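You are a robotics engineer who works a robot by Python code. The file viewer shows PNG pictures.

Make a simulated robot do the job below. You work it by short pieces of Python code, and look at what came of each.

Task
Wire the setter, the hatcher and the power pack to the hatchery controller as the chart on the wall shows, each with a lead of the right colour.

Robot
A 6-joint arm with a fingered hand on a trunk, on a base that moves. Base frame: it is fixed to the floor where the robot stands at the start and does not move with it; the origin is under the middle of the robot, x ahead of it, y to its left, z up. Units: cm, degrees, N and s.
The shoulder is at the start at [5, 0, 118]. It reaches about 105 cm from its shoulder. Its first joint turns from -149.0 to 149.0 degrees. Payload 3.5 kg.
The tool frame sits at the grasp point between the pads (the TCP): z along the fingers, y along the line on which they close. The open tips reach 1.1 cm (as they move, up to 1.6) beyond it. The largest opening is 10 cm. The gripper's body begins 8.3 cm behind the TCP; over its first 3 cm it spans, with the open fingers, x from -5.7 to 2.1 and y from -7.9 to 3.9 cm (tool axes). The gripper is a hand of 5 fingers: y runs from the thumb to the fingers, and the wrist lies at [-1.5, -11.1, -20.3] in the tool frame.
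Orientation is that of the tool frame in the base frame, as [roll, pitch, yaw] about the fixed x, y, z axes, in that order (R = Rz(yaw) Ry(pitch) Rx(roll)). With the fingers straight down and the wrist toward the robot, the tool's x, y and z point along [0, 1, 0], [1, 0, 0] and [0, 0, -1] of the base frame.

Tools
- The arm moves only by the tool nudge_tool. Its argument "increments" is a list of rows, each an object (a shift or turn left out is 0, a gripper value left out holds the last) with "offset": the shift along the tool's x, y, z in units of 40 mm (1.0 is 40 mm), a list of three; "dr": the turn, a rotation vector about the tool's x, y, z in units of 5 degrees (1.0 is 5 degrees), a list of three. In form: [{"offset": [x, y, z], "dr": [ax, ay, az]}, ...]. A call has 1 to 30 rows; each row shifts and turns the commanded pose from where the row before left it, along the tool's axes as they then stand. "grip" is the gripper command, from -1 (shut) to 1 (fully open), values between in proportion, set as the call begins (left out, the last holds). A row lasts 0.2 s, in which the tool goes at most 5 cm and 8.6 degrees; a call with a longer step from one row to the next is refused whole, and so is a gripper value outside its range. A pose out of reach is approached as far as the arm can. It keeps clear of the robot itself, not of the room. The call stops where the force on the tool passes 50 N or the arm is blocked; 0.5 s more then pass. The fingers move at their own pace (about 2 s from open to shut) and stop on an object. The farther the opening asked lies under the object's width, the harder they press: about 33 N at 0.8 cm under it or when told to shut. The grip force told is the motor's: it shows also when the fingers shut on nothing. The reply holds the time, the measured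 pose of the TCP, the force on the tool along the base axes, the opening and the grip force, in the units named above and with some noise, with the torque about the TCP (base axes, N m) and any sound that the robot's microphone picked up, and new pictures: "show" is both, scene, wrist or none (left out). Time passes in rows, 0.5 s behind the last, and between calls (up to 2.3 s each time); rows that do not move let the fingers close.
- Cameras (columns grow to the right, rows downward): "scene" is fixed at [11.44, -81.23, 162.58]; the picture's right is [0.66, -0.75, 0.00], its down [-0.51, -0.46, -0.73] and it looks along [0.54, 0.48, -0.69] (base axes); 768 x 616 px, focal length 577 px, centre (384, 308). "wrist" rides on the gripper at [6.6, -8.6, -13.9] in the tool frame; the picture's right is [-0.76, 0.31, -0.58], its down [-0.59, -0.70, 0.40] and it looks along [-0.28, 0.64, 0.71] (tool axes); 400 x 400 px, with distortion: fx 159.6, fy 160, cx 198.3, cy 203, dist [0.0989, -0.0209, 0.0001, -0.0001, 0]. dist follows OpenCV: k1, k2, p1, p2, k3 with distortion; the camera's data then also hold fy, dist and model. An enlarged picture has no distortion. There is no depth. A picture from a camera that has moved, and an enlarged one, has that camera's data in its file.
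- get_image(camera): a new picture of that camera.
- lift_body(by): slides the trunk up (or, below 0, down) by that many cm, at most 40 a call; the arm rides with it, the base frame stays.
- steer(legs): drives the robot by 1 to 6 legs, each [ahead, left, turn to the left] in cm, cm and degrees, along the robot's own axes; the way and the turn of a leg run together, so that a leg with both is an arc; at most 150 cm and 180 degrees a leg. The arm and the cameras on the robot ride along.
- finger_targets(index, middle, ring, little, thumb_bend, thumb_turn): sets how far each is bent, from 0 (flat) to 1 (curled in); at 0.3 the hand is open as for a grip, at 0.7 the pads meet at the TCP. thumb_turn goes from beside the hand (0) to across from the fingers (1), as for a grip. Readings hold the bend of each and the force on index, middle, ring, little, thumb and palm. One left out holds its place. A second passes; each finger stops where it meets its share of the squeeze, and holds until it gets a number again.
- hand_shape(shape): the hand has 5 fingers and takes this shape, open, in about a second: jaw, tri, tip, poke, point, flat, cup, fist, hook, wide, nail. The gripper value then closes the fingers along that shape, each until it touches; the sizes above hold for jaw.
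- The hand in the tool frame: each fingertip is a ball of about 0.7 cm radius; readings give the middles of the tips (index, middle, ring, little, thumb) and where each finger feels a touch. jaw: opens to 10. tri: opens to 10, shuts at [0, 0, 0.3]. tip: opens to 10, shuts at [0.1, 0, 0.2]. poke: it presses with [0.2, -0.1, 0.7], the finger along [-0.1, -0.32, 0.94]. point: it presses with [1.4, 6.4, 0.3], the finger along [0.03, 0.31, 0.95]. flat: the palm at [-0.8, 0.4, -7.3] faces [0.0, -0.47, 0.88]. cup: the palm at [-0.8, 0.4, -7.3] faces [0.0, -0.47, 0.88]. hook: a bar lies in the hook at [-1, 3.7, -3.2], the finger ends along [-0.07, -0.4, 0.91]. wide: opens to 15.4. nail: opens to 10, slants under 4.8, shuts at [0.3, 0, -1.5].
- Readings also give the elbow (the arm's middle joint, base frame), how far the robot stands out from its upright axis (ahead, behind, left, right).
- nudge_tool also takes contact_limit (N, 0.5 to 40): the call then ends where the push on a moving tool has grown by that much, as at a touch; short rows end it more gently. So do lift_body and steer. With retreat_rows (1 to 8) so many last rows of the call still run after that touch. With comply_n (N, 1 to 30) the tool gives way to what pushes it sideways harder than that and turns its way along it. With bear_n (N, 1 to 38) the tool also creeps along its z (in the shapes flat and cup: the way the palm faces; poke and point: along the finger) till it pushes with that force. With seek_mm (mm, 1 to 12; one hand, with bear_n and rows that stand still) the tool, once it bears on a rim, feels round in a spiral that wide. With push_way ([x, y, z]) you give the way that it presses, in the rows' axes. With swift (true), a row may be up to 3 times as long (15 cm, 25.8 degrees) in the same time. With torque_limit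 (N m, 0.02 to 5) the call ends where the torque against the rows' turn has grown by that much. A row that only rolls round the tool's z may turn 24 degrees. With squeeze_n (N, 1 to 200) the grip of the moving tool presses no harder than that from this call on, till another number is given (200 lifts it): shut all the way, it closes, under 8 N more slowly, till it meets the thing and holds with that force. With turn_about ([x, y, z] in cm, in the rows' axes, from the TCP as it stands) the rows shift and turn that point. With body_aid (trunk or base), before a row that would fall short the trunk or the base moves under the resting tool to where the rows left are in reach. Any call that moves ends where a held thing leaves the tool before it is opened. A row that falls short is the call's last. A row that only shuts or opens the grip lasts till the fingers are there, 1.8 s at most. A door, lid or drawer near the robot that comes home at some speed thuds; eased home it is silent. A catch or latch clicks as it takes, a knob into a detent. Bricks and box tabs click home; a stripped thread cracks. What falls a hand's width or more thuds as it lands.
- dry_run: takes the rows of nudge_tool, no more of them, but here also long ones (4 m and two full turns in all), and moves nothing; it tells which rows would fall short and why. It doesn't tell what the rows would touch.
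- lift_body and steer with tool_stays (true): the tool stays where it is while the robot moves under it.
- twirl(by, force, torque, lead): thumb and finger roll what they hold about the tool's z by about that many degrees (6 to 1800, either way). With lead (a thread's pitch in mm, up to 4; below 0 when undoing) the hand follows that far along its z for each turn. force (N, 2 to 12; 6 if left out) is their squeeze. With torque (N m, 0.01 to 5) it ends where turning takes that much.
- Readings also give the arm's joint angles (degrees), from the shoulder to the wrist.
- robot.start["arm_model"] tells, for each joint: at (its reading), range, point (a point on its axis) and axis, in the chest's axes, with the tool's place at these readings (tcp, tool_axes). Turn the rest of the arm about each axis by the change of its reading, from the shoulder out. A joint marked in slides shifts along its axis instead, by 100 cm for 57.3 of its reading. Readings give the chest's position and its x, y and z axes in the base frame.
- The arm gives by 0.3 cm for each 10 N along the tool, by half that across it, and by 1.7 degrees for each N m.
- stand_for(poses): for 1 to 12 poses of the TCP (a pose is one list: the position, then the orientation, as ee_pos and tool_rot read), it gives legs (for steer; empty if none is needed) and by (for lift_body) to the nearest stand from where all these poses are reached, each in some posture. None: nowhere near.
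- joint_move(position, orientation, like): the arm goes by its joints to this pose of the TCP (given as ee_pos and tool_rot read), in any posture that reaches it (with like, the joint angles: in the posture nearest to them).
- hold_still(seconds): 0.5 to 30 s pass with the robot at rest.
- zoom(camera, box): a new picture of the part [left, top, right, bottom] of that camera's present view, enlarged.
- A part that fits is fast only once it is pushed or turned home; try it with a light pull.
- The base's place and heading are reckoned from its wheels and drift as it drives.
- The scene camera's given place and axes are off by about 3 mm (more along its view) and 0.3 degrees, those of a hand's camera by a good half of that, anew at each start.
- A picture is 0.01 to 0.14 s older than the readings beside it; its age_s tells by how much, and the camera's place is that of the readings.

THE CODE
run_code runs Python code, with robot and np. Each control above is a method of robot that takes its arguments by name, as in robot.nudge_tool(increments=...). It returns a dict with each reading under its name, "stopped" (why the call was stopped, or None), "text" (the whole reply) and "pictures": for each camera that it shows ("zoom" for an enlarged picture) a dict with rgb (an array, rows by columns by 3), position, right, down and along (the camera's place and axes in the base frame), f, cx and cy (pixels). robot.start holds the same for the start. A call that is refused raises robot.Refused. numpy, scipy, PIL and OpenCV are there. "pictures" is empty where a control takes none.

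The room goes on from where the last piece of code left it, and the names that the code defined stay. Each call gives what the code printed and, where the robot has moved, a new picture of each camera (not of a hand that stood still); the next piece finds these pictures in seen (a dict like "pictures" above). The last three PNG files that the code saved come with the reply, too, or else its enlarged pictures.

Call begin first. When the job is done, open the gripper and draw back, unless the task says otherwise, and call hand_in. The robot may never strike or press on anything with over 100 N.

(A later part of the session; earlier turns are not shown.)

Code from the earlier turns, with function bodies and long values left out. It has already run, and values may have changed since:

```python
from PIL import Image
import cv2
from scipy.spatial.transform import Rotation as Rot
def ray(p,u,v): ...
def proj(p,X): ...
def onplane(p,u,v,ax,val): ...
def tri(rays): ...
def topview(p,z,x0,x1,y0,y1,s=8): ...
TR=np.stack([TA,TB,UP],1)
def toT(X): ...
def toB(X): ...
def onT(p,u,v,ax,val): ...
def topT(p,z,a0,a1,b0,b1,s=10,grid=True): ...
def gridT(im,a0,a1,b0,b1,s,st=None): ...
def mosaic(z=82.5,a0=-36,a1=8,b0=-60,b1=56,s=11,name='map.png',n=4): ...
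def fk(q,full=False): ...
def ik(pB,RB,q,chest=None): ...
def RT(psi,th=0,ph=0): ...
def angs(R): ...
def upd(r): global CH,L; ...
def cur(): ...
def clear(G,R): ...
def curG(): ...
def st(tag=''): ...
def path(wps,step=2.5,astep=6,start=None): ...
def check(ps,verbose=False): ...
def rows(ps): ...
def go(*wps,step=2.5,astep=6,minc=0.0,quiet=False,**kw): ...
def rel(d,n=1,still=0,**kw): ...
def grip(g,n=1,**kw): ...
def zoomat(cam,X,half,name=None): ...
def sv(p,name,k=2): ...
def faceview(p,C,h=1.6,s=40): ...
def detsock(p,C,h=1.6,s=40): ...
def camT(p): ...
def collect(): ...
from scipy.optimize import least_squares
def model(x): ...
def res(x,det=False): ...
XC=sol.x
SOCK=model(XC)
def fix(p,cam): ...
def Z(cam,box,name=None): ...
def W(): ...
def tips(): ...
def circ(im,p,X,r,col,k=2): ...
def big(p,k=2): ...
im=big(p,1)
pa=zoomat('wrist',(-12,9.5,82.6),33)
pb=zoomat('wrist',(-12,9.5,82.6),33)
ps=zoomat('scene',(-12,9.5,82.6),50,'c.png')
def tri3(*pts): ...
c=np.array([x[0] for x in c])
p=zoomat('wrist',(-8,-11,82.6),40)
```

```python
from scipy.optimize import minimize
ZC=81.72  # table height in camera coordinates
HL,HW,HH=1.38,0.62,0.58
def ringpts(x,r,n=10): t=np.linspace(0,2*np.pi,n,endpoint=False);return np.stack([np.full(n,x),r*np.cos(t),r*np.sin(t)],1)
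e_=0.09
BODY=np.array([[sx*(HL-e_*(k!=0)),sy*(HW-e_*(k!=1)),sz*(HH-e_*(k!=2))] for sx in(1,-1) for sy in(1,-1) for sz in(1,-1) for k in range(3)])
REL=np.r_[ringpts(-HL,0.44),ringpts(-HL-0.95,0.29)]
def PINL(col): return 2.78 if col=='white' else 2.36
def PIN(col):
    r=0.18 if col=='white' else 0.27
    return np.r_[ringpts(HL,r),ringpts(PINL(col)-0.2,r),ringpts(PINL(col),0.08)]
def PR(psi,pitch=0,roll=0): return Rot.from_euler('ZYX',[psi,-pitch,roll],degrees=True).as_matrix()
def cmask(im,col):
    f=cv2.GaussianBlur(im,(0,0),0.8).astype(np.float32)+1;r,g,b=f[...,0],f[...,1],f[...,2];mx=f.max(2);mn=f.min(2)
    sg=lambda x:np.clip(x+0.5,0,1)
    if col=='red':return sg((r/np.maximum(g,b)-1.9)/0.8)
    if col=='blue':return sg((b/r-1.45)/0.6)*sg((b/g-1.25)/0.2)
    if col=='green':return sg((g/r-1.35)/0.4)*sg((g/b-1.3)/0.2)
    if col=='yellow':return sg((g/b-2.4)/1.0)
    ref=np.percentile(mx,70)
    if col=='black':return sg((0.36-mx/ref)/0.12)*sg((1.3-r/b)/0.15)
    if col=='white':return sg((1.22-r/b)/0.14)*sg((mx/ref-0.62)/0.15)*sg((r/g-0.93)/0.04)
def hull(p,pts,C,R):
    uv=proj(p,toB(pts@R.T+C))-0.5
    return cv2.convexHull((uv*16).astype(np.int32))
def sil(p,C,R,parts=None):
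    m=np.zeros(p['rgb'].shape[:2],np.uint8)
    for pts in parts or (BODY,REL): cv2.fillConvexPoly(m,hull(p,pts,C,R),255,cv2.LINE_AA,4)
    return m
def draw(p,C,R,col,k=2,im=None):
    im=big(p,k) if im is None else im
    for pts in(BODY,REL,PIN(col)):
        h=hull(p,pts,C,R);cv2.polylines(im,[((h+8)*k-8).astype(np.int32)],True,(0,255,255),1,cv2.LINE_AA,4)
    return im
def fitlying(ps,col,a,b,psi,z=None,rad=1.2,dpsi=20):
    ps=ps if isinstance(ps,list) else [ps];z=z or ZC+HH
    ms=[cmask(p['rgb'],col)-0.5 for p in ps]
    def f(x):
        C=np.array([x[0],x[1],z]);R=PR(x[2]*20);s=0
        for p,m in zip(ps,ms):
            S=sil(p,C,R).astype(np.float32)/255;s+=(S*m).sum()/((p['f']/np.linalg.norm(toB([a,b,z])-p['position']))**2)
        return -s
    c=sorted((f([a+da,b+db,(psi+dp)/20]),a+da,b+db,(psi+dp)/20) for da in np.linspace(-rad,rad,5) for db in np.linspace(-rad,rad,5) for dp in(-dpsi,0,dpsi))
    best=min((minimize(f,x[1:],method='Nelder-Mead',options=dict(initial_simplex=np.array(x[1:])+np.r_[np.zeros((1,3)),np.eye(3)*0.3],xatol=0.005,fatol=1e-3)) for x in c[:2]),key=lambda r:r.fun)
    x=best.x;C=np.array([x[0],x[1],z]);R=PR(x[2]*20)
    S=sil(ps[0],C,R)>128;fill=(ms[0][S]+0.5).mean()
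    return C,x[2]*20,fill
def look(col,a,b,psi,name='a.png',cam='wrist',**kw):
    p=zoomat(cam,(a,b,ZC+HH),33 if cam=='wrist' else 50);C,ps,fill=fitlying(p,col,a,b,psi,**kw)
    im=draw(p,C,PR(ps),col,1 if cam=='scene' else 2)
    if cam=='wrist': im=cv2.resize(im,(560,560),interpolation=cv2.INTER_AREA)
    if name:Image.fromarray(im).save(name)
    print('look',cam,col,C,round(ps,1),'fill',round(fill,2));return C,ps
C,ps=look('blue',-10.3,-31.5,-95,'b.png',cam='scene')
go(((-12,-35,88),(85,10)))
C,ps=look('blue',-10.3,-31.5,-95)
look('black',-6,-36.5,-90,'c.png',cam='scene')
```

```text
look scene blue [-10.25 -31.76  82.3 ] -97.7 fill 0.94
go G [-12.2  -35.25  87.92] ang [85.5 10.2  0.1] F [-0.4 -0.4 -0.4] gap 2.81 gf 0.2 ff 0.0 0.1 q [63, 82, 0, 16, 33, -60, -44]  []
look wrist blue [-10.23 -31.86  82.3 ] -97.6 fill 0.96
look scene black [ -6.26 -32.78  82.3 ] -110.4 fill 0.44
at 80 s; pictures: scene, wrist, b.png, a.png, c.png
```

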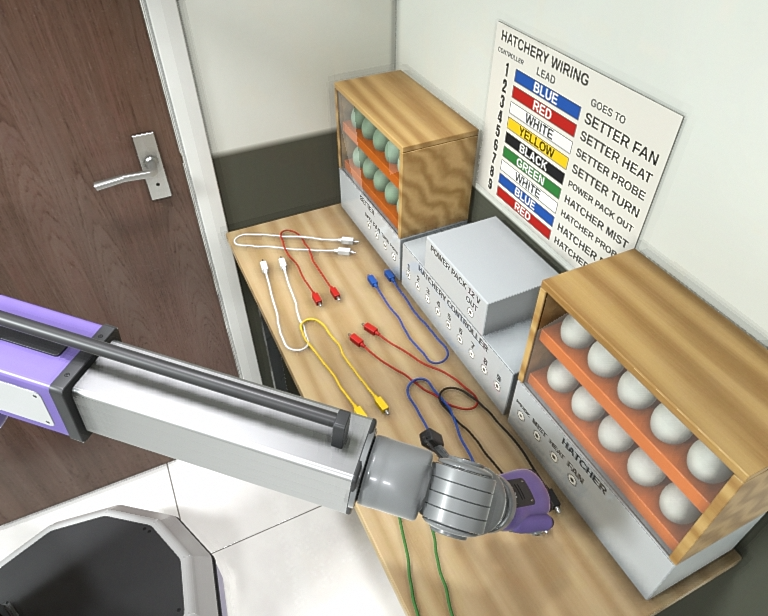

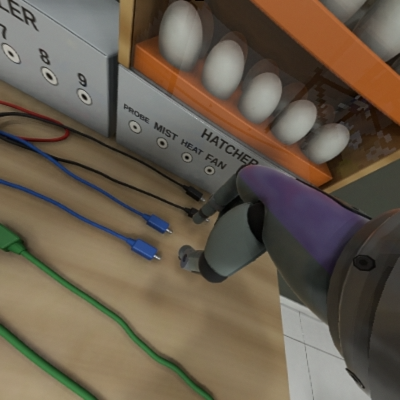

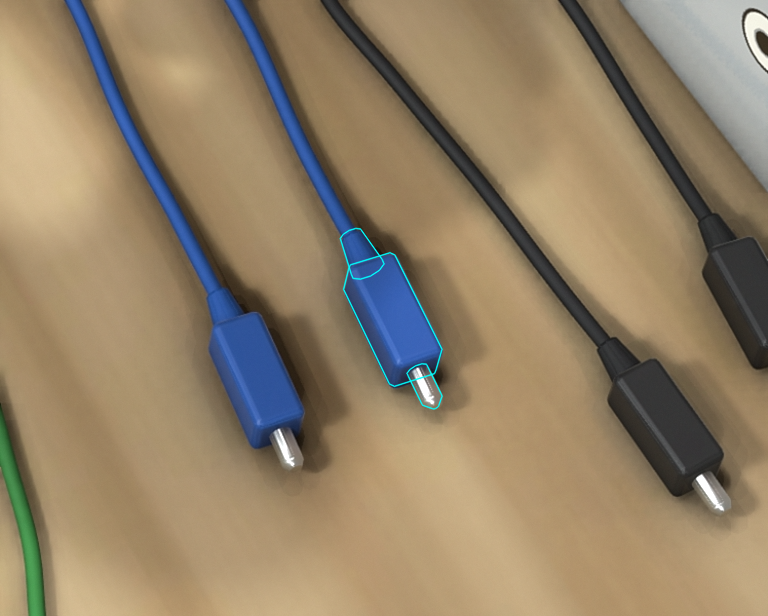

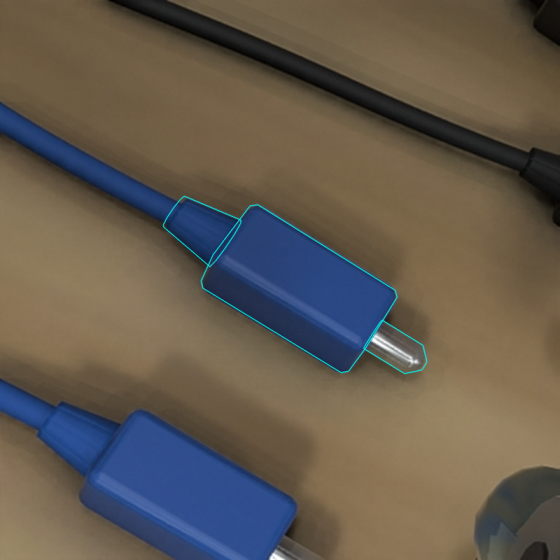

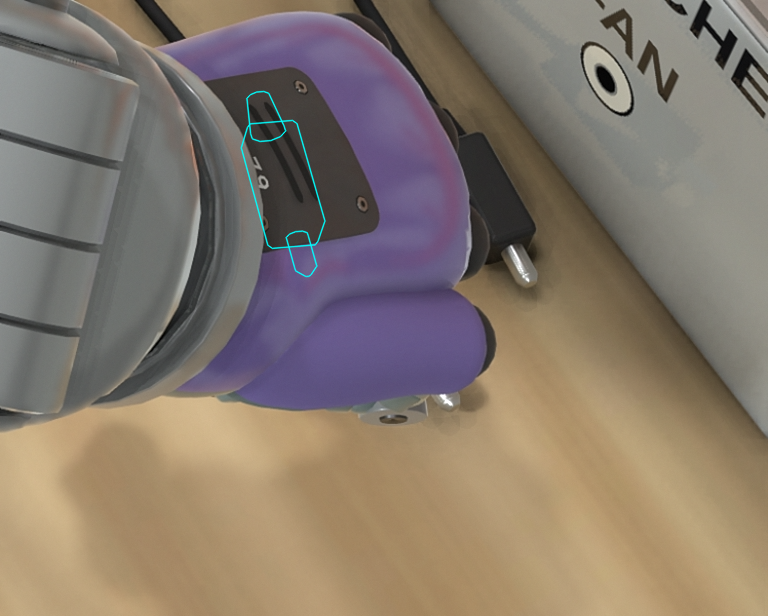

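```python
def settle(G,a,tol=0.07,n=3,**kw):
    for i in range(n):
        G0,a0=curG();aa=np.array(list(a)+[0]*(3-len(a)),float)
        if np.linalg.norm(G0-G)<tol and np.abs(a0-aa).max()<0.6:break
        if go((G,a),quiet=True,minc=-0.6,**kw):break
def hv(psi): return np.array([np.cos(np.radians(psi)),np.sin(np.radians(psi)),0])
def down(C,psi,th,along=0.0,ph=0,open_=-0.5):
    G=np.array(C)+hv(psi)*along
    grip(open_)
    go(((G[0],G[1],max(86,curG()[0][2]-3)),(psi,th,ph)),((G[0],G[1],84.3),(psi,th,ph)),quiet=True,minc=-0.6)
    settle((G[0],G[1],83.7),(psi,th,ph))
    rel((0,0,-1.1),n=11,contact_limit=4.5);st('down')
def wshot(name='a.png',half=33):
    p=zoomat('wrist',curG()[0],half);sv(p,name,1.5);return p
down(C,ps+180,10)
print(tips());wshot();
```

```text
down G [-10.3  -32.06  82.89] ang [82.3  9.8  0.5] F [-0.7  0.3  0.5] gap 2.28 gf 0.0 ff 0.0 0.8 q [60, 79, 0, 16, 31, -53, -39] STOP stopped in row 11: the force on the tool changed by as much as was asked; the commanded pose now lies on the row's line, as far along as the tool got []
[array([ -8.37, -32.34,  82.85]), array([-12.4 , -31.85,  82.97])]
at 86 s; pictures: scene, wrist, a.png
```

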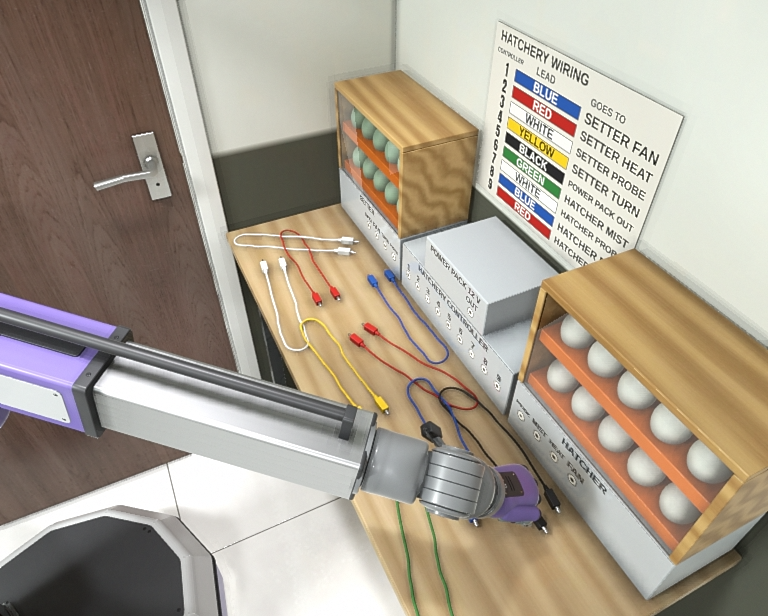

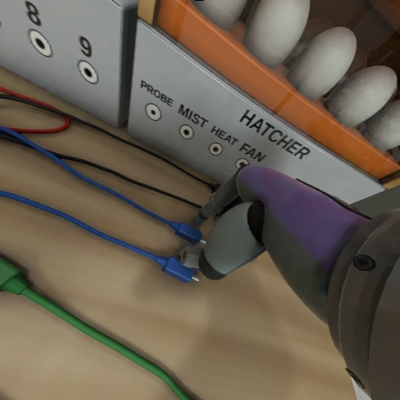

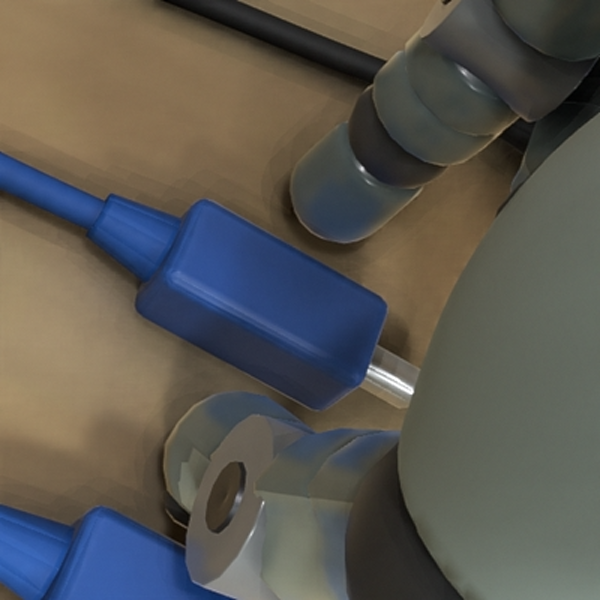

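```python
grip(-1,n=1,squeeze_n=15);st('shut');print(L['fingertips'],L['text'][-900:])
wshot('a.png')
rel((0,0,3),n=6);st('lift');print(L['fingertips'])
wshot('b.png');
```

```text
shut G [-10.28 -32.05  82.84] ang [82.3  9.8  0.4] F [-0.8 -0.   2.1] gap 1.51 gf 7.8 ff 12.2 12.4 q [60, 79, 0, 16, 31, -53, -39]  []
[[0.18, 1.5, 0.33], [-0.89, -1.18, -3.45], [-2.31, -1.65, -4.42], [-3.18, -1.65, -5.27], [0.1, -0.67, 0.23]] time_s: 87.5
ee_pos: [53.98, -65.74, 83.13]
tool_rot: [-179.6, -9.8, 59.3]
contact_force: [-0.7, -0.2, 0.9]
mean force: [-0.72, 0.3, 2.06]
moment: [-0.02, -0.01, -0.01]
finger_gap: 1.51
gripper_force: 7.8
shape: tip
bend: [0.64, 0.92, 0.96, 0.98, 0.67, 1.0]
finger forces: [12.2, 0.1, 0.1, 0.0, 12.4, 0.0]
fingertips: [[0.18, 1.5, 0.33], [-0.89, -1.18, -3.45], [-2.31, -1.65, -4.42], [-3.18, -1.65, -5.27], [0.1, -0.67, 0.23]]
touch: [[0.24, 1.12, 0.25], -, -, -, [0.13, -0.3, 0.26]]
joint angles: [60.0, 78.6, 0.0, 15.9, 31.0, -53.2, -39.3]
elbow: [36.99, -55.72, 104.78]
joints allow a turn about the tool's z of: [100.0, -30.0]
trunk travel left (down, up): [-67.5, 3.5]
robot x, y, heading: [0.26, -0.12, -0.4]
stands out: [57.7, 31.0, 31.0, 73.3]
chest position: [0.07, -0.07, 118.07]
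chest axes: [[1.0, 0.0, -0.0003], [0.0, 1.0, 0.0009], [0.0003, -0.0009, 1.0]]
lift G [-10.26 -32.13  85.91] ang [82.3  9.8  0.4] F [0.1 0.7 0. ] gap 1.47 gf 7.4 ff 5.9 6.0 q [60, 81, 0, 16, 30, -55, -38]  []
[[0.11, 1.56, 0.29], [-0.8, -1.5, -4.88], [-2.28, -1.9, -5.52], [-3.23, -1.72, -6.31], [0.01, -0.83, 0.36]]
at 89 s; pictures: scene, wrist, a.png, b.png
```

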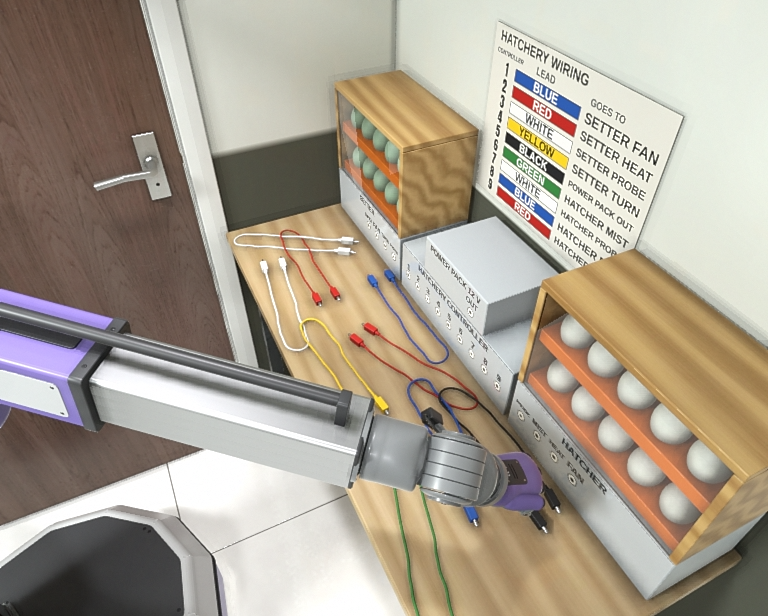

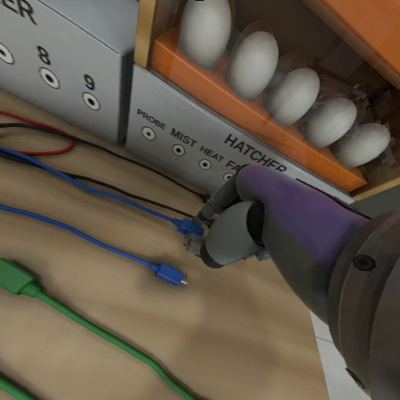

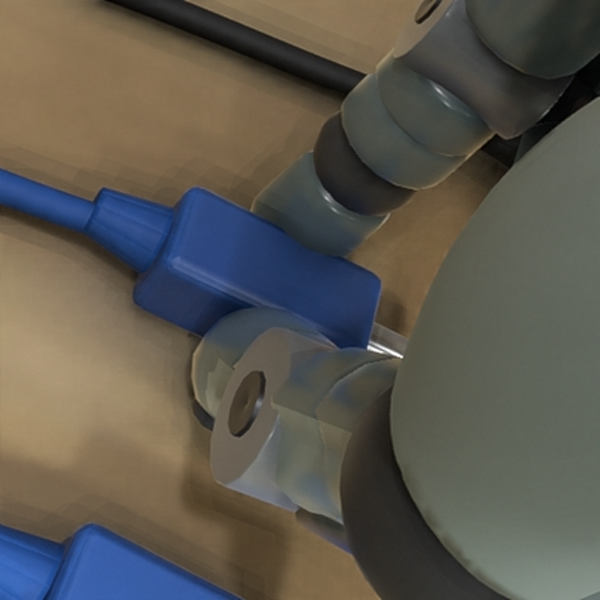

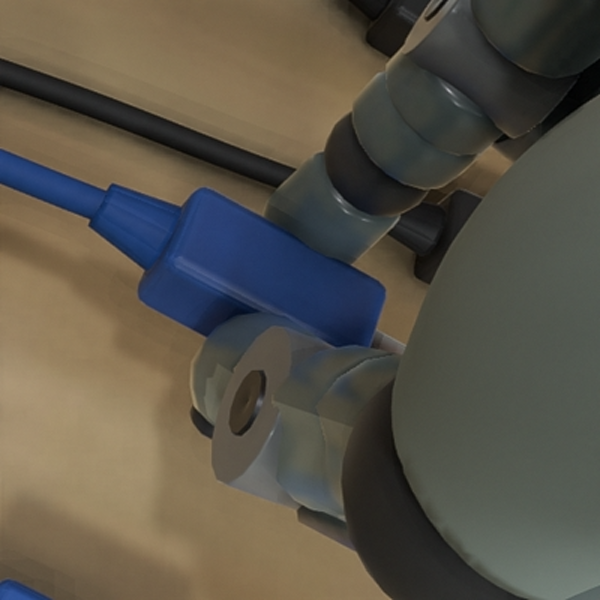

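```python
go(((-4.7,-31,85.6),(88,10,-6)),step=1.2,minc=0.2)
go(((-4.6,-31,83.6),(88,10,-6)),step=0.5,minc=0.2)
rel((0,0,-0.7),n=7,contact_limit=4.5);st('put')
wshot('a.png',45);
```

```text
go G [ -4.67 -30.83  85.78] ang [87.7 10.4 -6. ] F [ 0.1  0.4 -0.1] gap 1.47 gf 6.9 ff 5.9 5.9 q [58, 80, 0, 17, 38, -52, -46]  []
go G [ -4.69 -30.95  83.32] ang [88.1 10.  -5.8] F [0.5 0.3 0.2] gap 1.47 gf 6.8 ff 5.8 5.8 q [58, 78, 0, 18, 39, -51, -48]  []
put G [ -4.61 -30.95  83.07] ang [88.1 10.  -5.8] F [-0.5  0.7 -0.5] gap 0.78 gf 10.7 ff 11.4 11.7 q [58, 78, 0, 18, 39, -51, -48] STOP stopped in row 7: the force on the tool changed by as much as was asked; the commanded pose now lies on the row's line, as far along as the tool got []
at 94 s; pictures: scene, wrist, a.png
```

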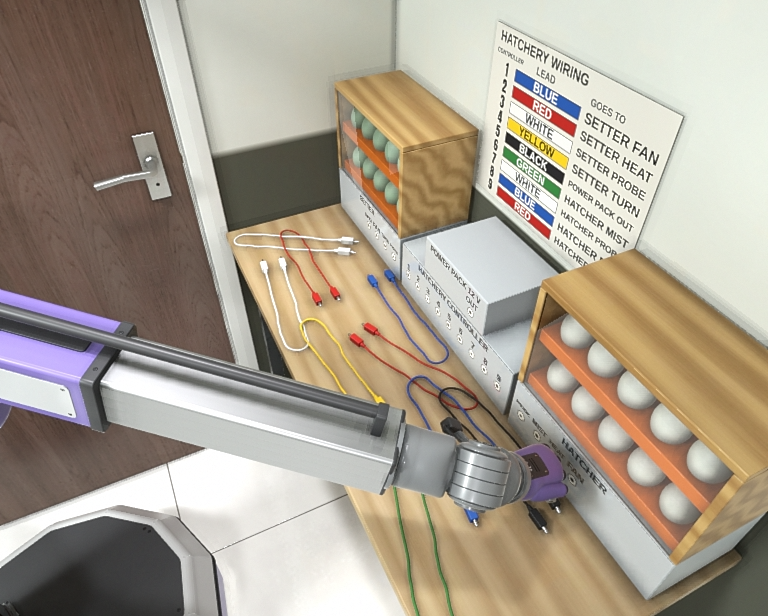

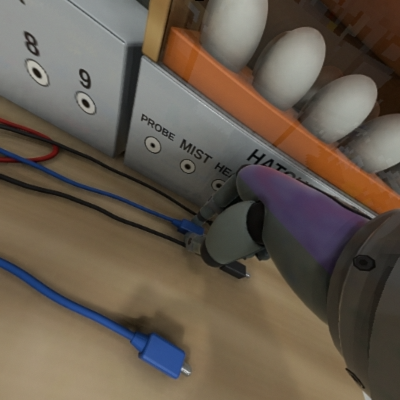

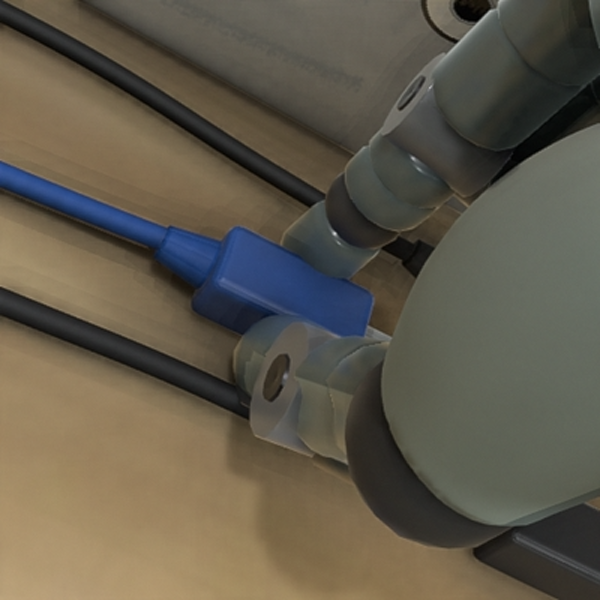

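```python
rel((0,0,0.15));grip(-0.58,n=2);st('open');print(L['fingertips'])
go(((-5,-31,86.5),None),step=1,minc=0)
go(((-10,-41,88),(70,10,0)))
C,ps=look('black',-6,-36.6,-90)
p=zoomat('wrist',(-6,-22,82),90);sv(p,'b.png')
```

```text
open G [ -4.7  -30.96  83.13] ang [88.1 10.  -5.8] F [ 0.3 -0.1  0.6] gap 2.04 gf 0.0 ff 0.0 1.3 q [58, 78, 0, 18, 39, -51, -48]  []
[[0.13, 1.65, 0.37], [-0.87, -1.2, -3.17], [-2.29, -1.79, -4.12], [-3.38, -1.62, -4.89], [-0.02, -1.92, 0.33]]
go G [ -4.99 -30.96  86.33] ang [88.1  9.9 -5.8] F [ 0.4 -0.2  0. ] gap 1.96 gf 0.1 ff 0.1 0.0 q [58, 81, 0, 17, 38, -53, -47]  []
go G [ -9.98 -41.24  88.14] ang [70.2 10.2 -0.2] F [-0.4 -0.4  0.6] gap 1.96 gf 0.0 ff 0.1 0.0 q [64, 83, 0, 18, 26, -53, -28]  []
look wrist black [ -6.34 -36.64  82.3 ] -80.2 fill 0.75
at 99 s; pictures: scene, wrist, a.png, b.png
```

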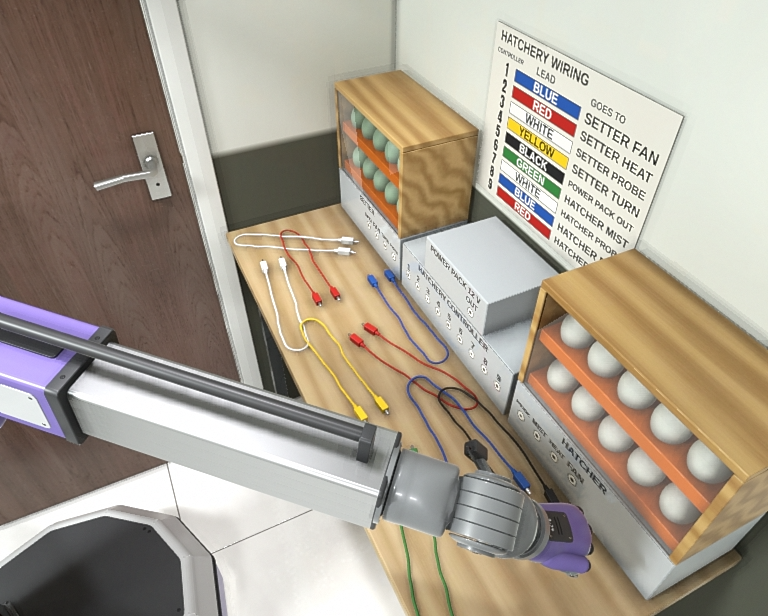

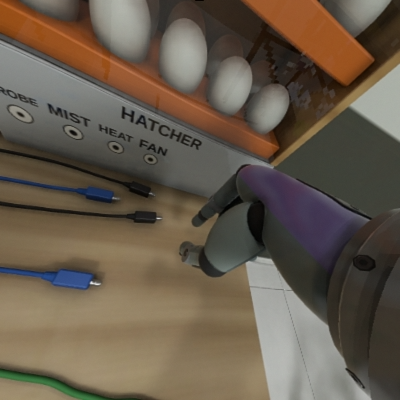

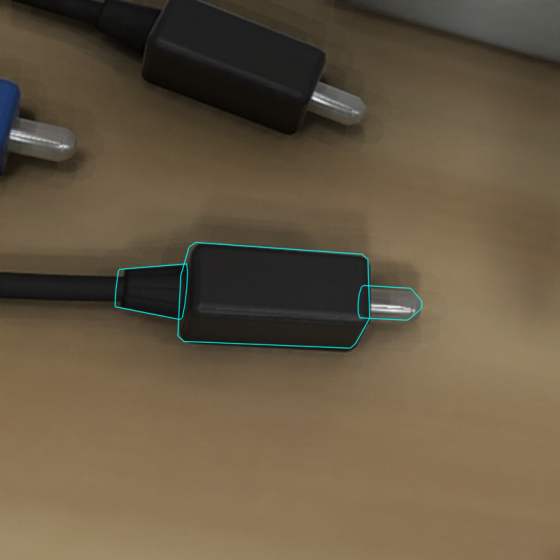

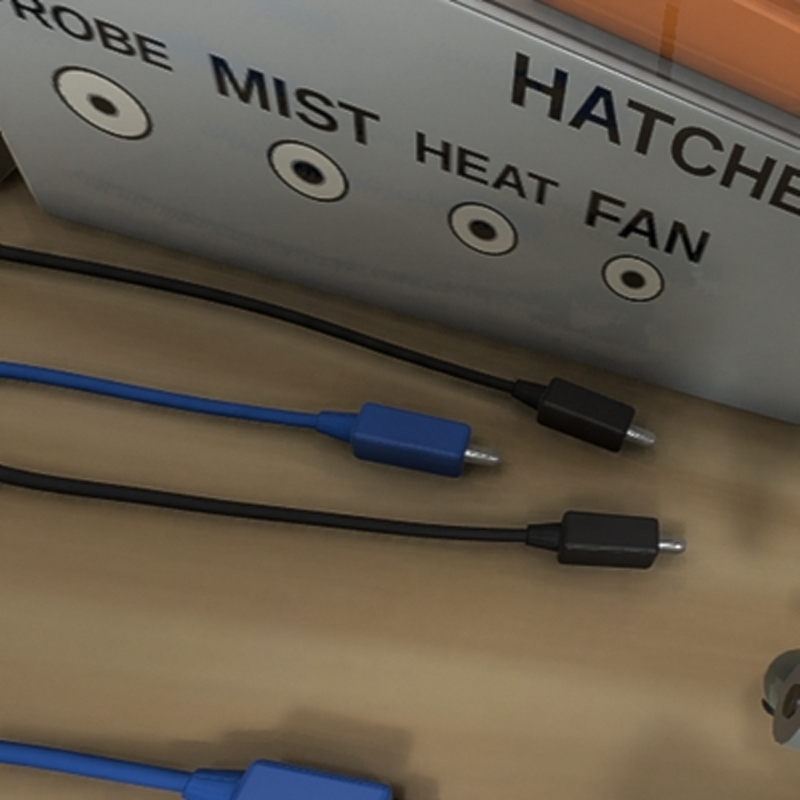

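```python
CR=np.eye(3);CT=np.zeros(3)   # reported -> room correction
def upd(r):
    global L,CH
    L=r;CH=(CR@np.array(r['chest position'])+CT,CR@np.array(r['chest axes']).T);return r
def cur():
    R=TR.T@CR@Rot.from_euler('xyz',L['tool_rot'],degrees=True).as_matrix();return toT(CR@np.array(L['ee_pos'])+CT),R
def fix(p,cam):
    x=XC[:6] if cam=='wrist' else XC[6:12]
    R=np.stack([p['right'],p['down'],p['along']],1);q=dict(p)
    o=np.array(p['position'])+R@x[:3]
    R=R@Rot.from_rotvec(np.radians(x[3:])).as_matrix()
    if cam=='wrist':o=CR@o+CT;R=CR@R
    q['position']=o;q['right'],q['down'],q['along']=R.T;return q
def sockrays(ns=None):
    pw=W();out=[]
    for n in ns or SOCK:
        X=toB(SOCK[n])
        if (X-pw['position'])@pw['along']<5:continue
        u,v=proj(pw,X)
        if not(25<u<375 and 25<v<375):continue
        p=Z('wrist',[max(u-33,0),max(v-33,0),min(u+33,400),min(v+33,400)]);D=detsock(p,SOCK[n],h=2.2)
        if D is None:continue
        o=toT(p['position']);out.append((n,o,(D-o)/np.linalg.norm(D-o),D-SOCK[n]))
    return out
def register(obs):
    global CR,CT
    c=np.mean([SOCK[o[0]] for o in obs],0)
    def rs(x):
        R=Rot.from_euler('z',x[2],degrees=True).as_matrix()
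        return np.r_[np.ravel([np.cross(SOCK[n]-(R@(o-c)+c+[x[0],x[1],0]),R@d) for n,o,d,_ in obs])/0.06,x[2]/0.5]
    s=least_squares(rs,np.zeros(3));x=s.x;print('reg',x,'rms',(np.sqrt(np.mean(s.fun[:-1]**2)*3)*0.06).round(3),[o[0] for o in obs])
    R=Rot.from_euler('z',x[2],degrees=True).as_matrix();cB=toB(c)
    CR,CT=R@CR,R@(CT-cB)+cB+TR@[x[0],x[1],0];upd(L)
def shiftbase(da,db):
    d=CR.T@(TR@[da,db,0]);h=np.radians(L['robot x, y, heading'][2])
    upd(robot.steer(legs=[[float(d[0]*np.cos(h)+d[1]*np.sin(h)),float(-d[0]*np.sin(h)+d[1]*np.cos(h)),0]]));st('base');print(L['robot x, y, heading'],toT(CH[0]))
go(((-18,-5,92),(80,20)))
shiftbase(0,-18)
obs=sockrays()
go(((-12,-24,90),(70,25)));obs+=sockrays()
register(obs)
```

```text
go G [-17.81  -4.73  92.01] ang [79.7 19.6  0.2] F [-0.9  0.6 -0.1] gap 1.96 gf 0.1 ff 0.0 0.0 q [45, 83, 0, 4, 29, -51, -17]  []
base G [-17.86 -23.36  92.02] ang [79.3 19.6  0.3] F [-0.5 -0.4  0. ] gap 1.96 gf 0.0 ff 0.0 0.0 q [45, 83, 0, 4, 29, -51, -17]  []
[-6.95, -16.69, -0.3] [-85.56 -11.16 117.99]
go G [-11.96 -23.98  90.03] ang [70.1 24.9  0.2] F [ 0.3 -0.5  0.1] gap 1.96 gf 0.1 ff 0.1 0.1 q [43, 80, 0, 7, 29, -45, -6]  []
reg [ 0.14  0.26 -0.11] rms 0.065 ['4', '5', '6', '7', '8', '9', 'PP', 'hPROBE', 'hMIST', '6', '7', '8', '9', 'PP', 'hPROBE', 'hMIST']
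at 105 s; pictures: scene, wrist, 330_zoom.png, 331_zoom.png, 332_zoom.png
```

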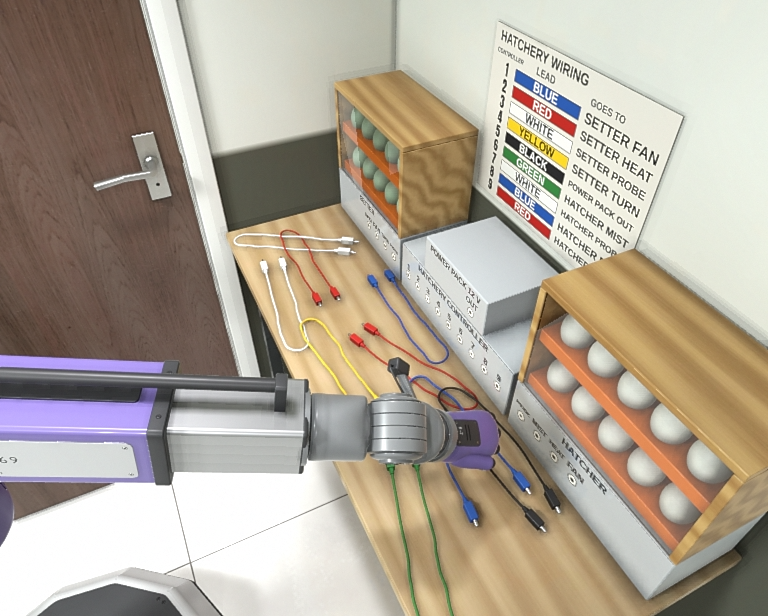

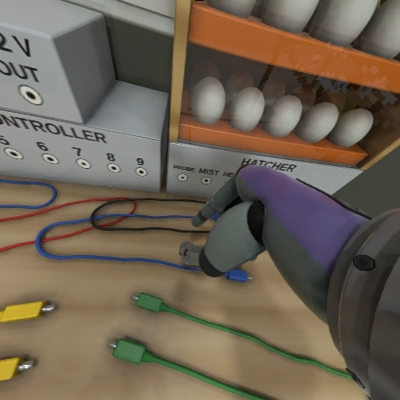

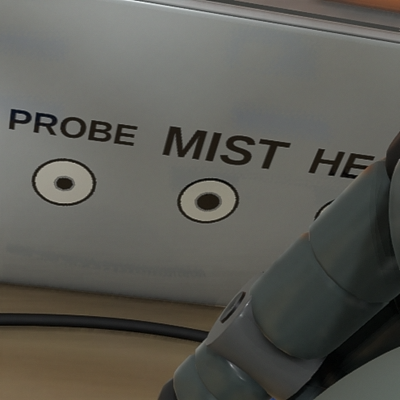

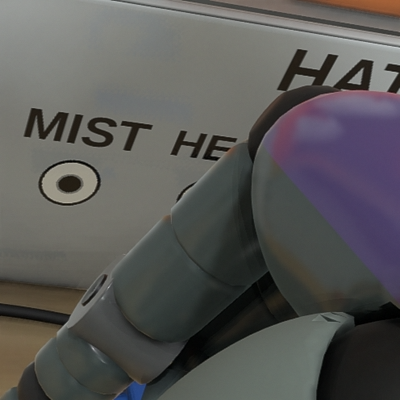

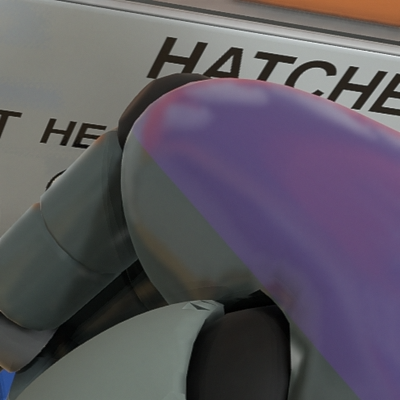

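```python
DY=0.25
def down(C,psi,th,along=0.0,ph=0,open_=-0.55):
    G=np.array(C)+hv(psi)*along+hv(psi-90)*DY
    grip(open_)
    go(((G[0],G[1],max(86,curG()[0][2]-3)),(psi,th,ph)),((G[0],G[1],84.3),(psi,th,ph)),quiet=True,minc=-0.6)
    settle((G[0],G[1],83.7),(psi,th,ph))
    rel((0,0,-1.1),n=11,contact_limit=4.5);st('down')
def shut(sq=25):
    grip(-1,n=2,squeeze_n=sq);st('shut');print('  tips',L['fingertips'][0],L['fingertips'][4])
def held(): return L['finger forces'][0]>2 and L['finger forces'][4]>2 and L['fingertips'][0][1]-L['fingertips'][4][1]>1.8
go(((-9,-41,88),(90,10,0)))
C,ps=look('black',-6.2,-36.6,-80,'a.png')
down(C,ps+180,10);shut()
rel((0,0,3),n=6);st('lift');print(held())
wshot('b.png')
if held(): go(((-8,-34,95),(95,10)),((-8,-28,112),(90,10)),step=1.5)
```

```text
go G [ -9.1  -41.04  88.21] ang [89.8 10.4 -0.4] F [-0.   0.9  0.4] gap 1.96 gf 0.0 ff 0.0 0.1 q [54, 82, 0, 14, 32, -57, -40]  []
look wrist black [ -6.32 -36.6   82.3 ] -73.5 fill 0.65
down G [ -5.95 -36.52  82.84] ang [106.4   9.9   0.3] F [1.  0.2 1.3] gap 2.51 gf 0.0 ff 0.0 0.9 q [51, 79, 0, 16, 36, -62, -55] STOP stopped in row 11: the force on the tool changed by as much as was asked; the commanded pose now lies on the row's line, as far along as the tool got []
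shut G [ -5.95 -36.53  82.81] ang [106.4   9.9   0.2] F [-0.2 -0.2  0.7] gap 0.95 gf 24.9 ff 22.1 22.1 q [51, 79, 0, 16, 36, -62, -55]  []
  tips [0.07, 1.2, 0.31] [-0.03, -0.94, 0.24]
lift G [ -6.   -36.67  86.02] ang [106.4   9.9   0.2] F [-0.6  0.4  0.1] gap 0.94 gf 25.0 ff 22.2 22.3 q [51, 81, 0, 16, 36, -64, -53]  []
True
go G [ -7.85 -27.7  111.9 ] ang [90.  10.1  0.2] F [-0.1  0.3 -0.7] gap 0.89 gf 25.0 ff 22.1 22.2 q [44, 102, 0, 11, 22, -71, -20]  []
at 122 s; pictures: scene, wrist, a.png, b.png
```

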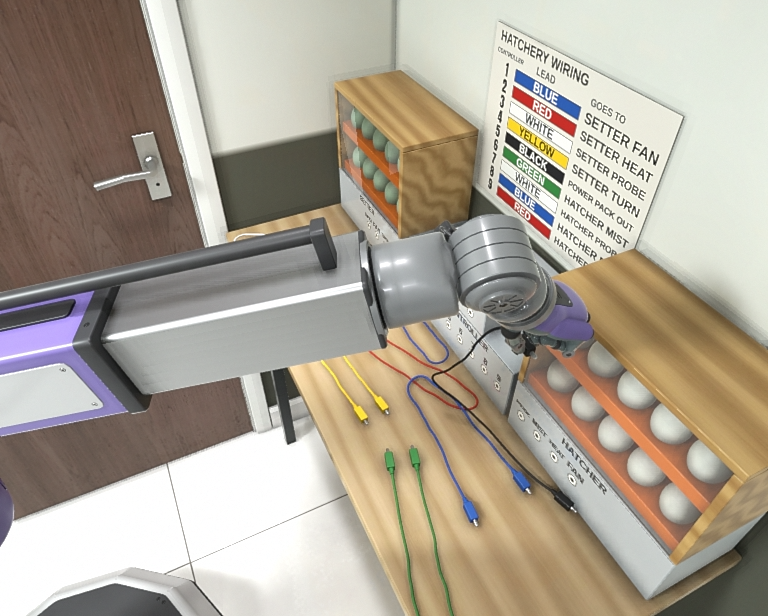

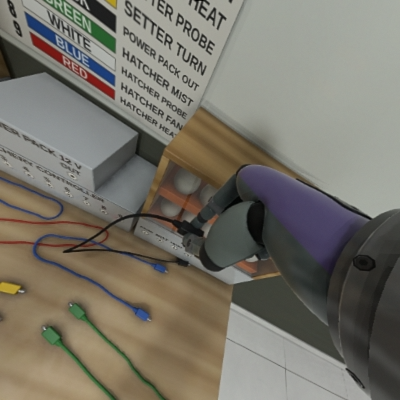

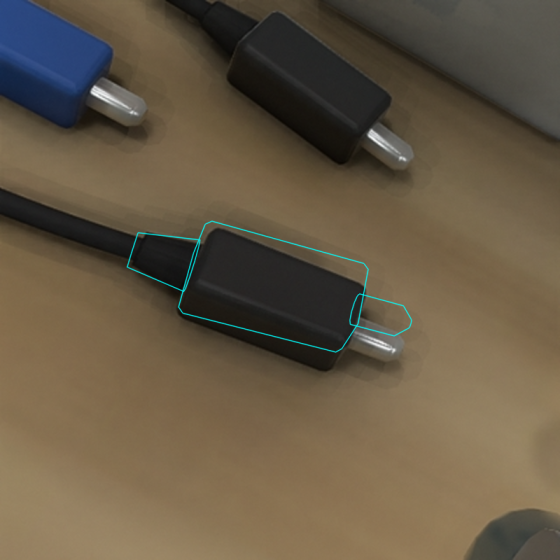

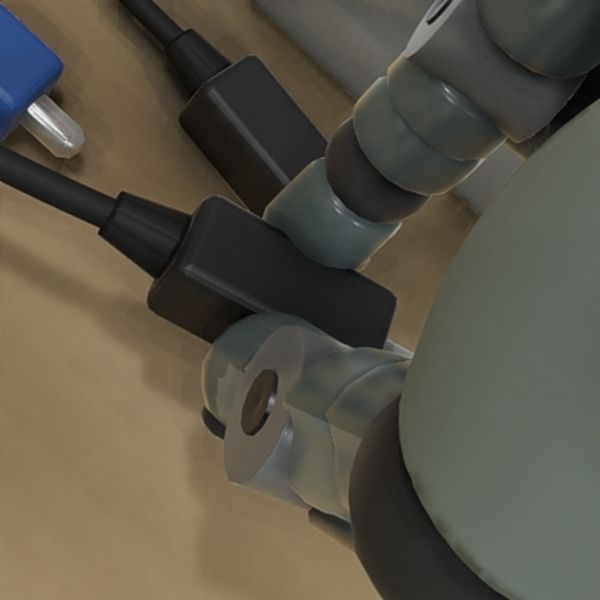

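```python
go(((-12,-38,128),(90,10)),((-15,-50,131),(90,10)),step=1.5)
p=zoomat('wrist',(-8,-38,85),70);sv(p,'a.png',1.5)
```

```text
go G [-15.33 -50.15 130.77] ang [90.  10.1 -0.3] F [-0.   0.3 -0.4] gap 0.81 gf 24.3 ff 21.9 22.0 q [63, 115, 0, 18, 30, -90, -31]  []
at 129 s; pictures: scene, wrist, a.png
```

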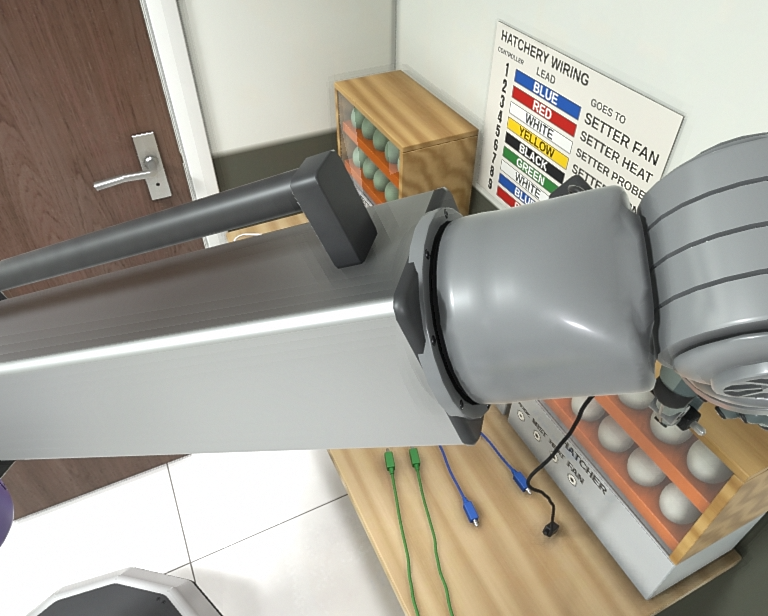

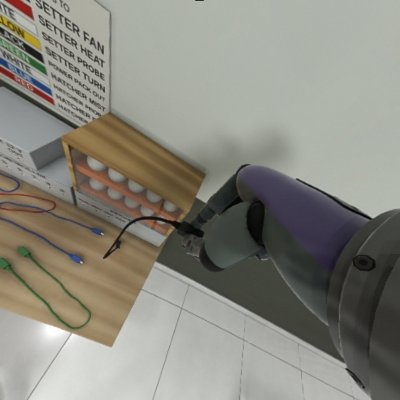

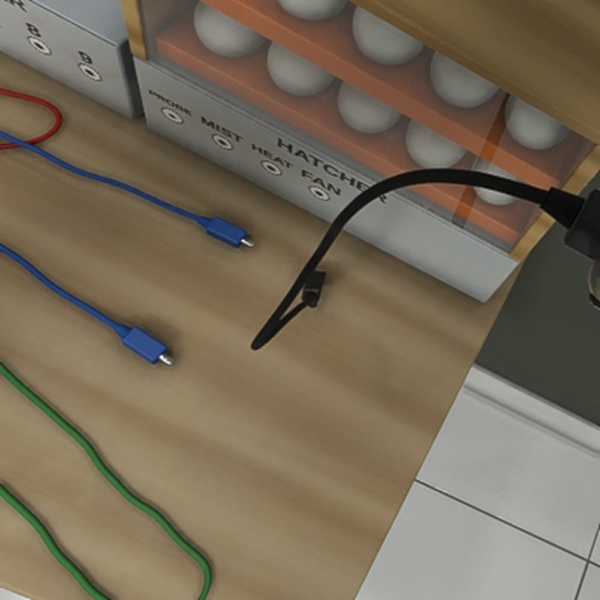

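```python
def shiftbase(da,db,**kw):
    d=CR.T@(TR@[da,db,0]);h=np.radians(L['robot x, y, heading'][2])
    upd(robot.steer(legs=[[float(d[0]*np.cos(h)+d[1]*np.sin(h)),float(-d[0]*np.sin(h)+d[1]*np.cos(h)),0]],**kw));st('base');print(L['robot x, y, heading'],toT(CH[0]))
shiftbase(6,-18,tool_stays=True)
wp=[((-12,-52,129),(120,10)),((-9,-50,122),(160,10)),((-10,-48,105),(172,10)),((-9.5,-47.5,90),(175,10)),((-9,-47.5,84),(175,10))]
print(check(path(wp),True))
go(wp[0],step=1.2,astep=4)
p=zoomat('scene',(-8,-42,85),70,'a.png')
```

```text
base G [-15.01 -50.66 130.79] ang [90.  10.  -0.3] F [ 0.   0.8 -0.2] gap 0.81 gf 24.9 ff 21.7 21.7 q [53, 120, 0, 10, 25, -90, -20]  []
[-8.52, -36.69, -0.5] [-79.08 -29.14 118.06]
clear (np.float64(1.5), 'hatcher', 11) qmin [  47.1   79.6    0.    10.5   28.5 -116.6 -106.2] qmax [ 54.7 119.2   0.   17.7  40.9 -92.  -25.9] minpitch 92.0
((np.float64(1.5), 'hatcher', 11), [([-9.4, -50.3, 123.0], [51.1, 108.7, 0.0, 17.2, 40.7, -114.3, -74.1]), ([-9.0, -50.0, 122.0], [50.3, 107.7, 0.0, 17.7, 40.2, -116.6, -78.7]), ([-9.1, -49.7, 119.6], [50.0, 106.0, 0.0, 17.3, 39.6, -116.1, -81.1]), ([-9.3, -49.4, 117.1], [49.7, 104.2, 0.0, 17.0, 38.9, -115.7, -83.5]), ([-9.4, -49.1, 114.7], [49.4, 102.5, 0.0, 16.7, 38.2, -115.1, -85.9]), ([-9.6, -48.9, 112.3], [49.1, 100.7, 0.0, 16.4, 37.5, -114.6, -88.3]), ([-9.7, -48.6, 109.9], [48.8, 98.9, 0.0, 16.2, 36.7, -114.0, -90.7]), ([-9.9, -48.3, 107.4], [48.4, 97.1, 0.0, 16.0, 36.0, -113.3, -93.1])])
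go G [-12.04 -52.22 129.13] ang [120.3   9.9  -0.1] F [ 0.  -0.3  0.1] gap 0.81 gf 24.4 ff 21.7 21.7 q [55, 116, 0, 14, 38, -101, -47]  []
at 138 s; pictures: scene, wrist, a.png
```

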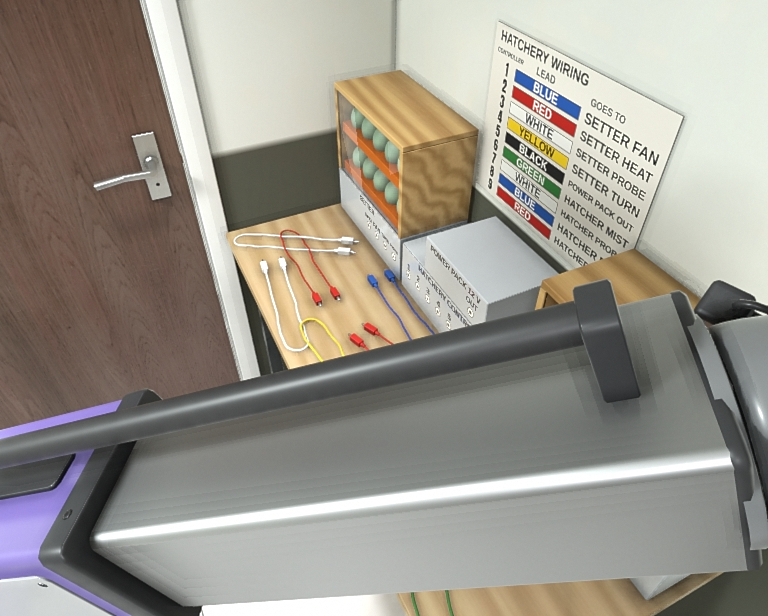

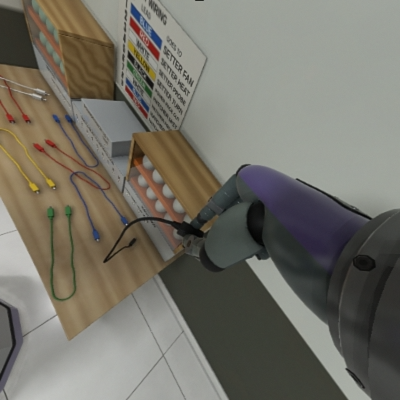

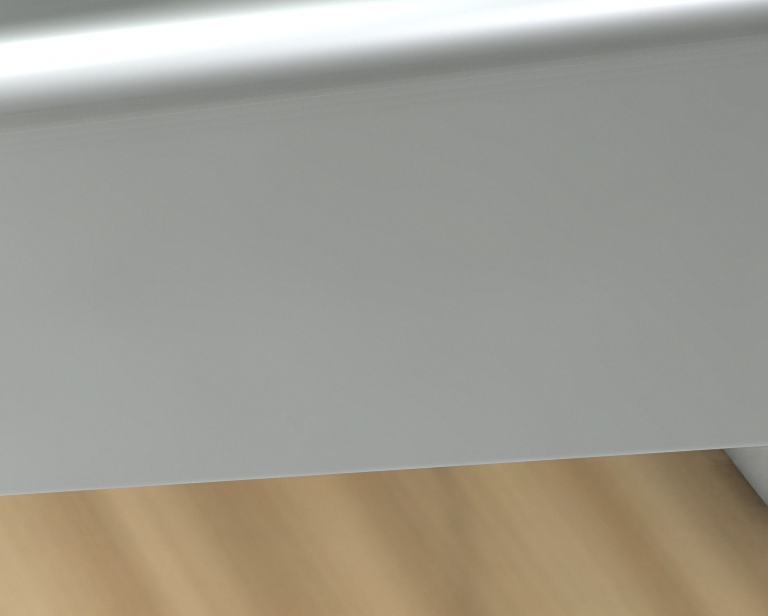

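```python
pw=W();print(onT(pw,132,242,2,83))
go(((-13,-56,132),(120,10)),step=1)
upd(robot.hold_still(seconds=1))
p=zoomat('wrist',(-8,-42,83),45);sv(p,'a.png',1.5)
Image.fromarray(topT(p,83,-25,5,-58,-28,20)).save('b.png')
```

```text
[ -5.8  -39.48  83.  ]
go G [-13.02 -55.86 132.01] ang [119.6  10.   -0.1] F [-0.6  0.1 -0.2] gap 0.79 gf 25.6 ff 21.6 21.6 q [58, 117, 0, 15, 39, -104, -48]  []
at 142 s; pictures: scene, wrist, a.png, b.png
```

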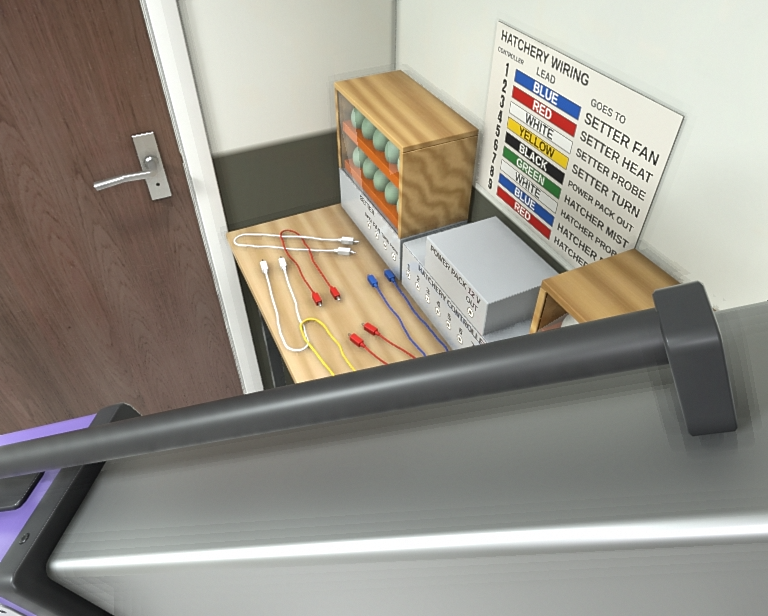

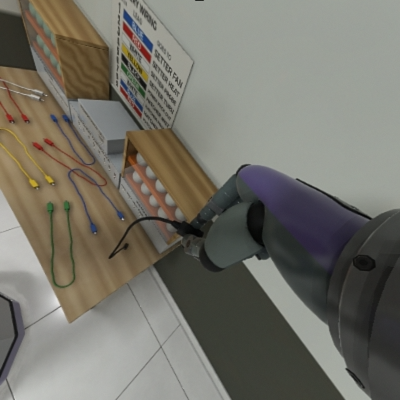

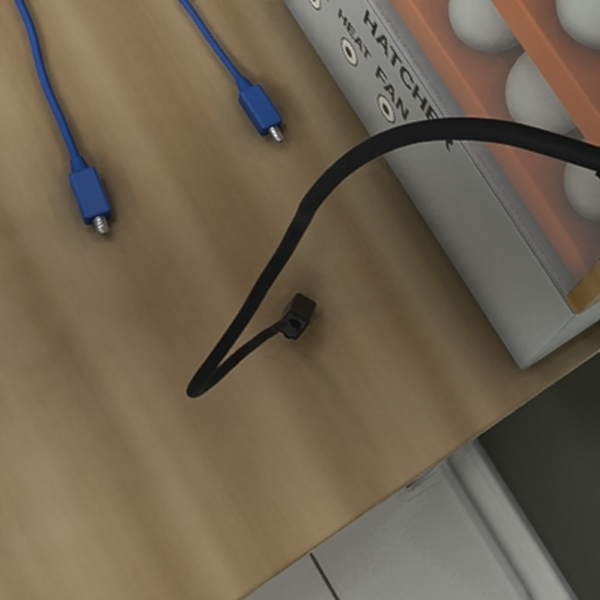

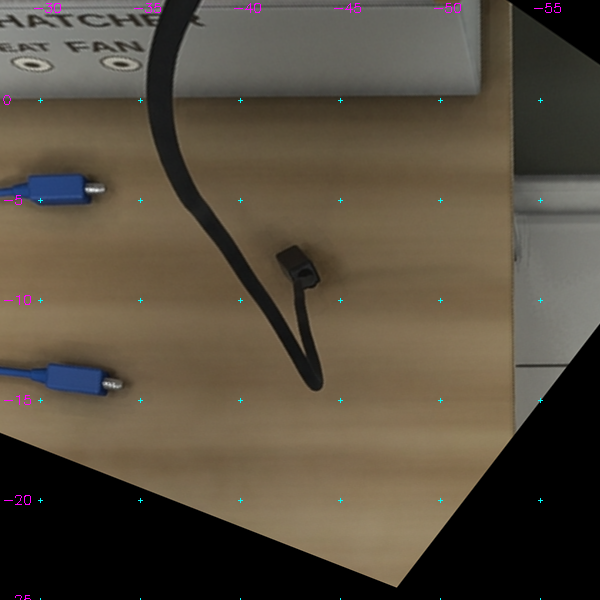

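```python
wp=[((-19,-54,124),(135,10)),((-18,-51,112),(155,10)),((-13,-49,101),(168,10))]
go(*wp,step=1.2,astep=4)
p=zoomat('wrist',(-15,-43,83),90);sv(p,'a.png',1.5)
```

```text
go G [-14.72 -55.31 129.42] ang [124.6  10.   -0.1] F [ 0.   0.4 -0.4] gap 0.63 gf 24.9 ff 21.6 21.6 q [58, 116, 0, 14, 40, -106, -52]  ["out of reach, approached as far as the arm can: row 1 (row 1: the arm would meet the robot's body; short by 1.1 cm and 1.0 degrees)"]
at 144 s; pictures: scene, wrist, a.png
```

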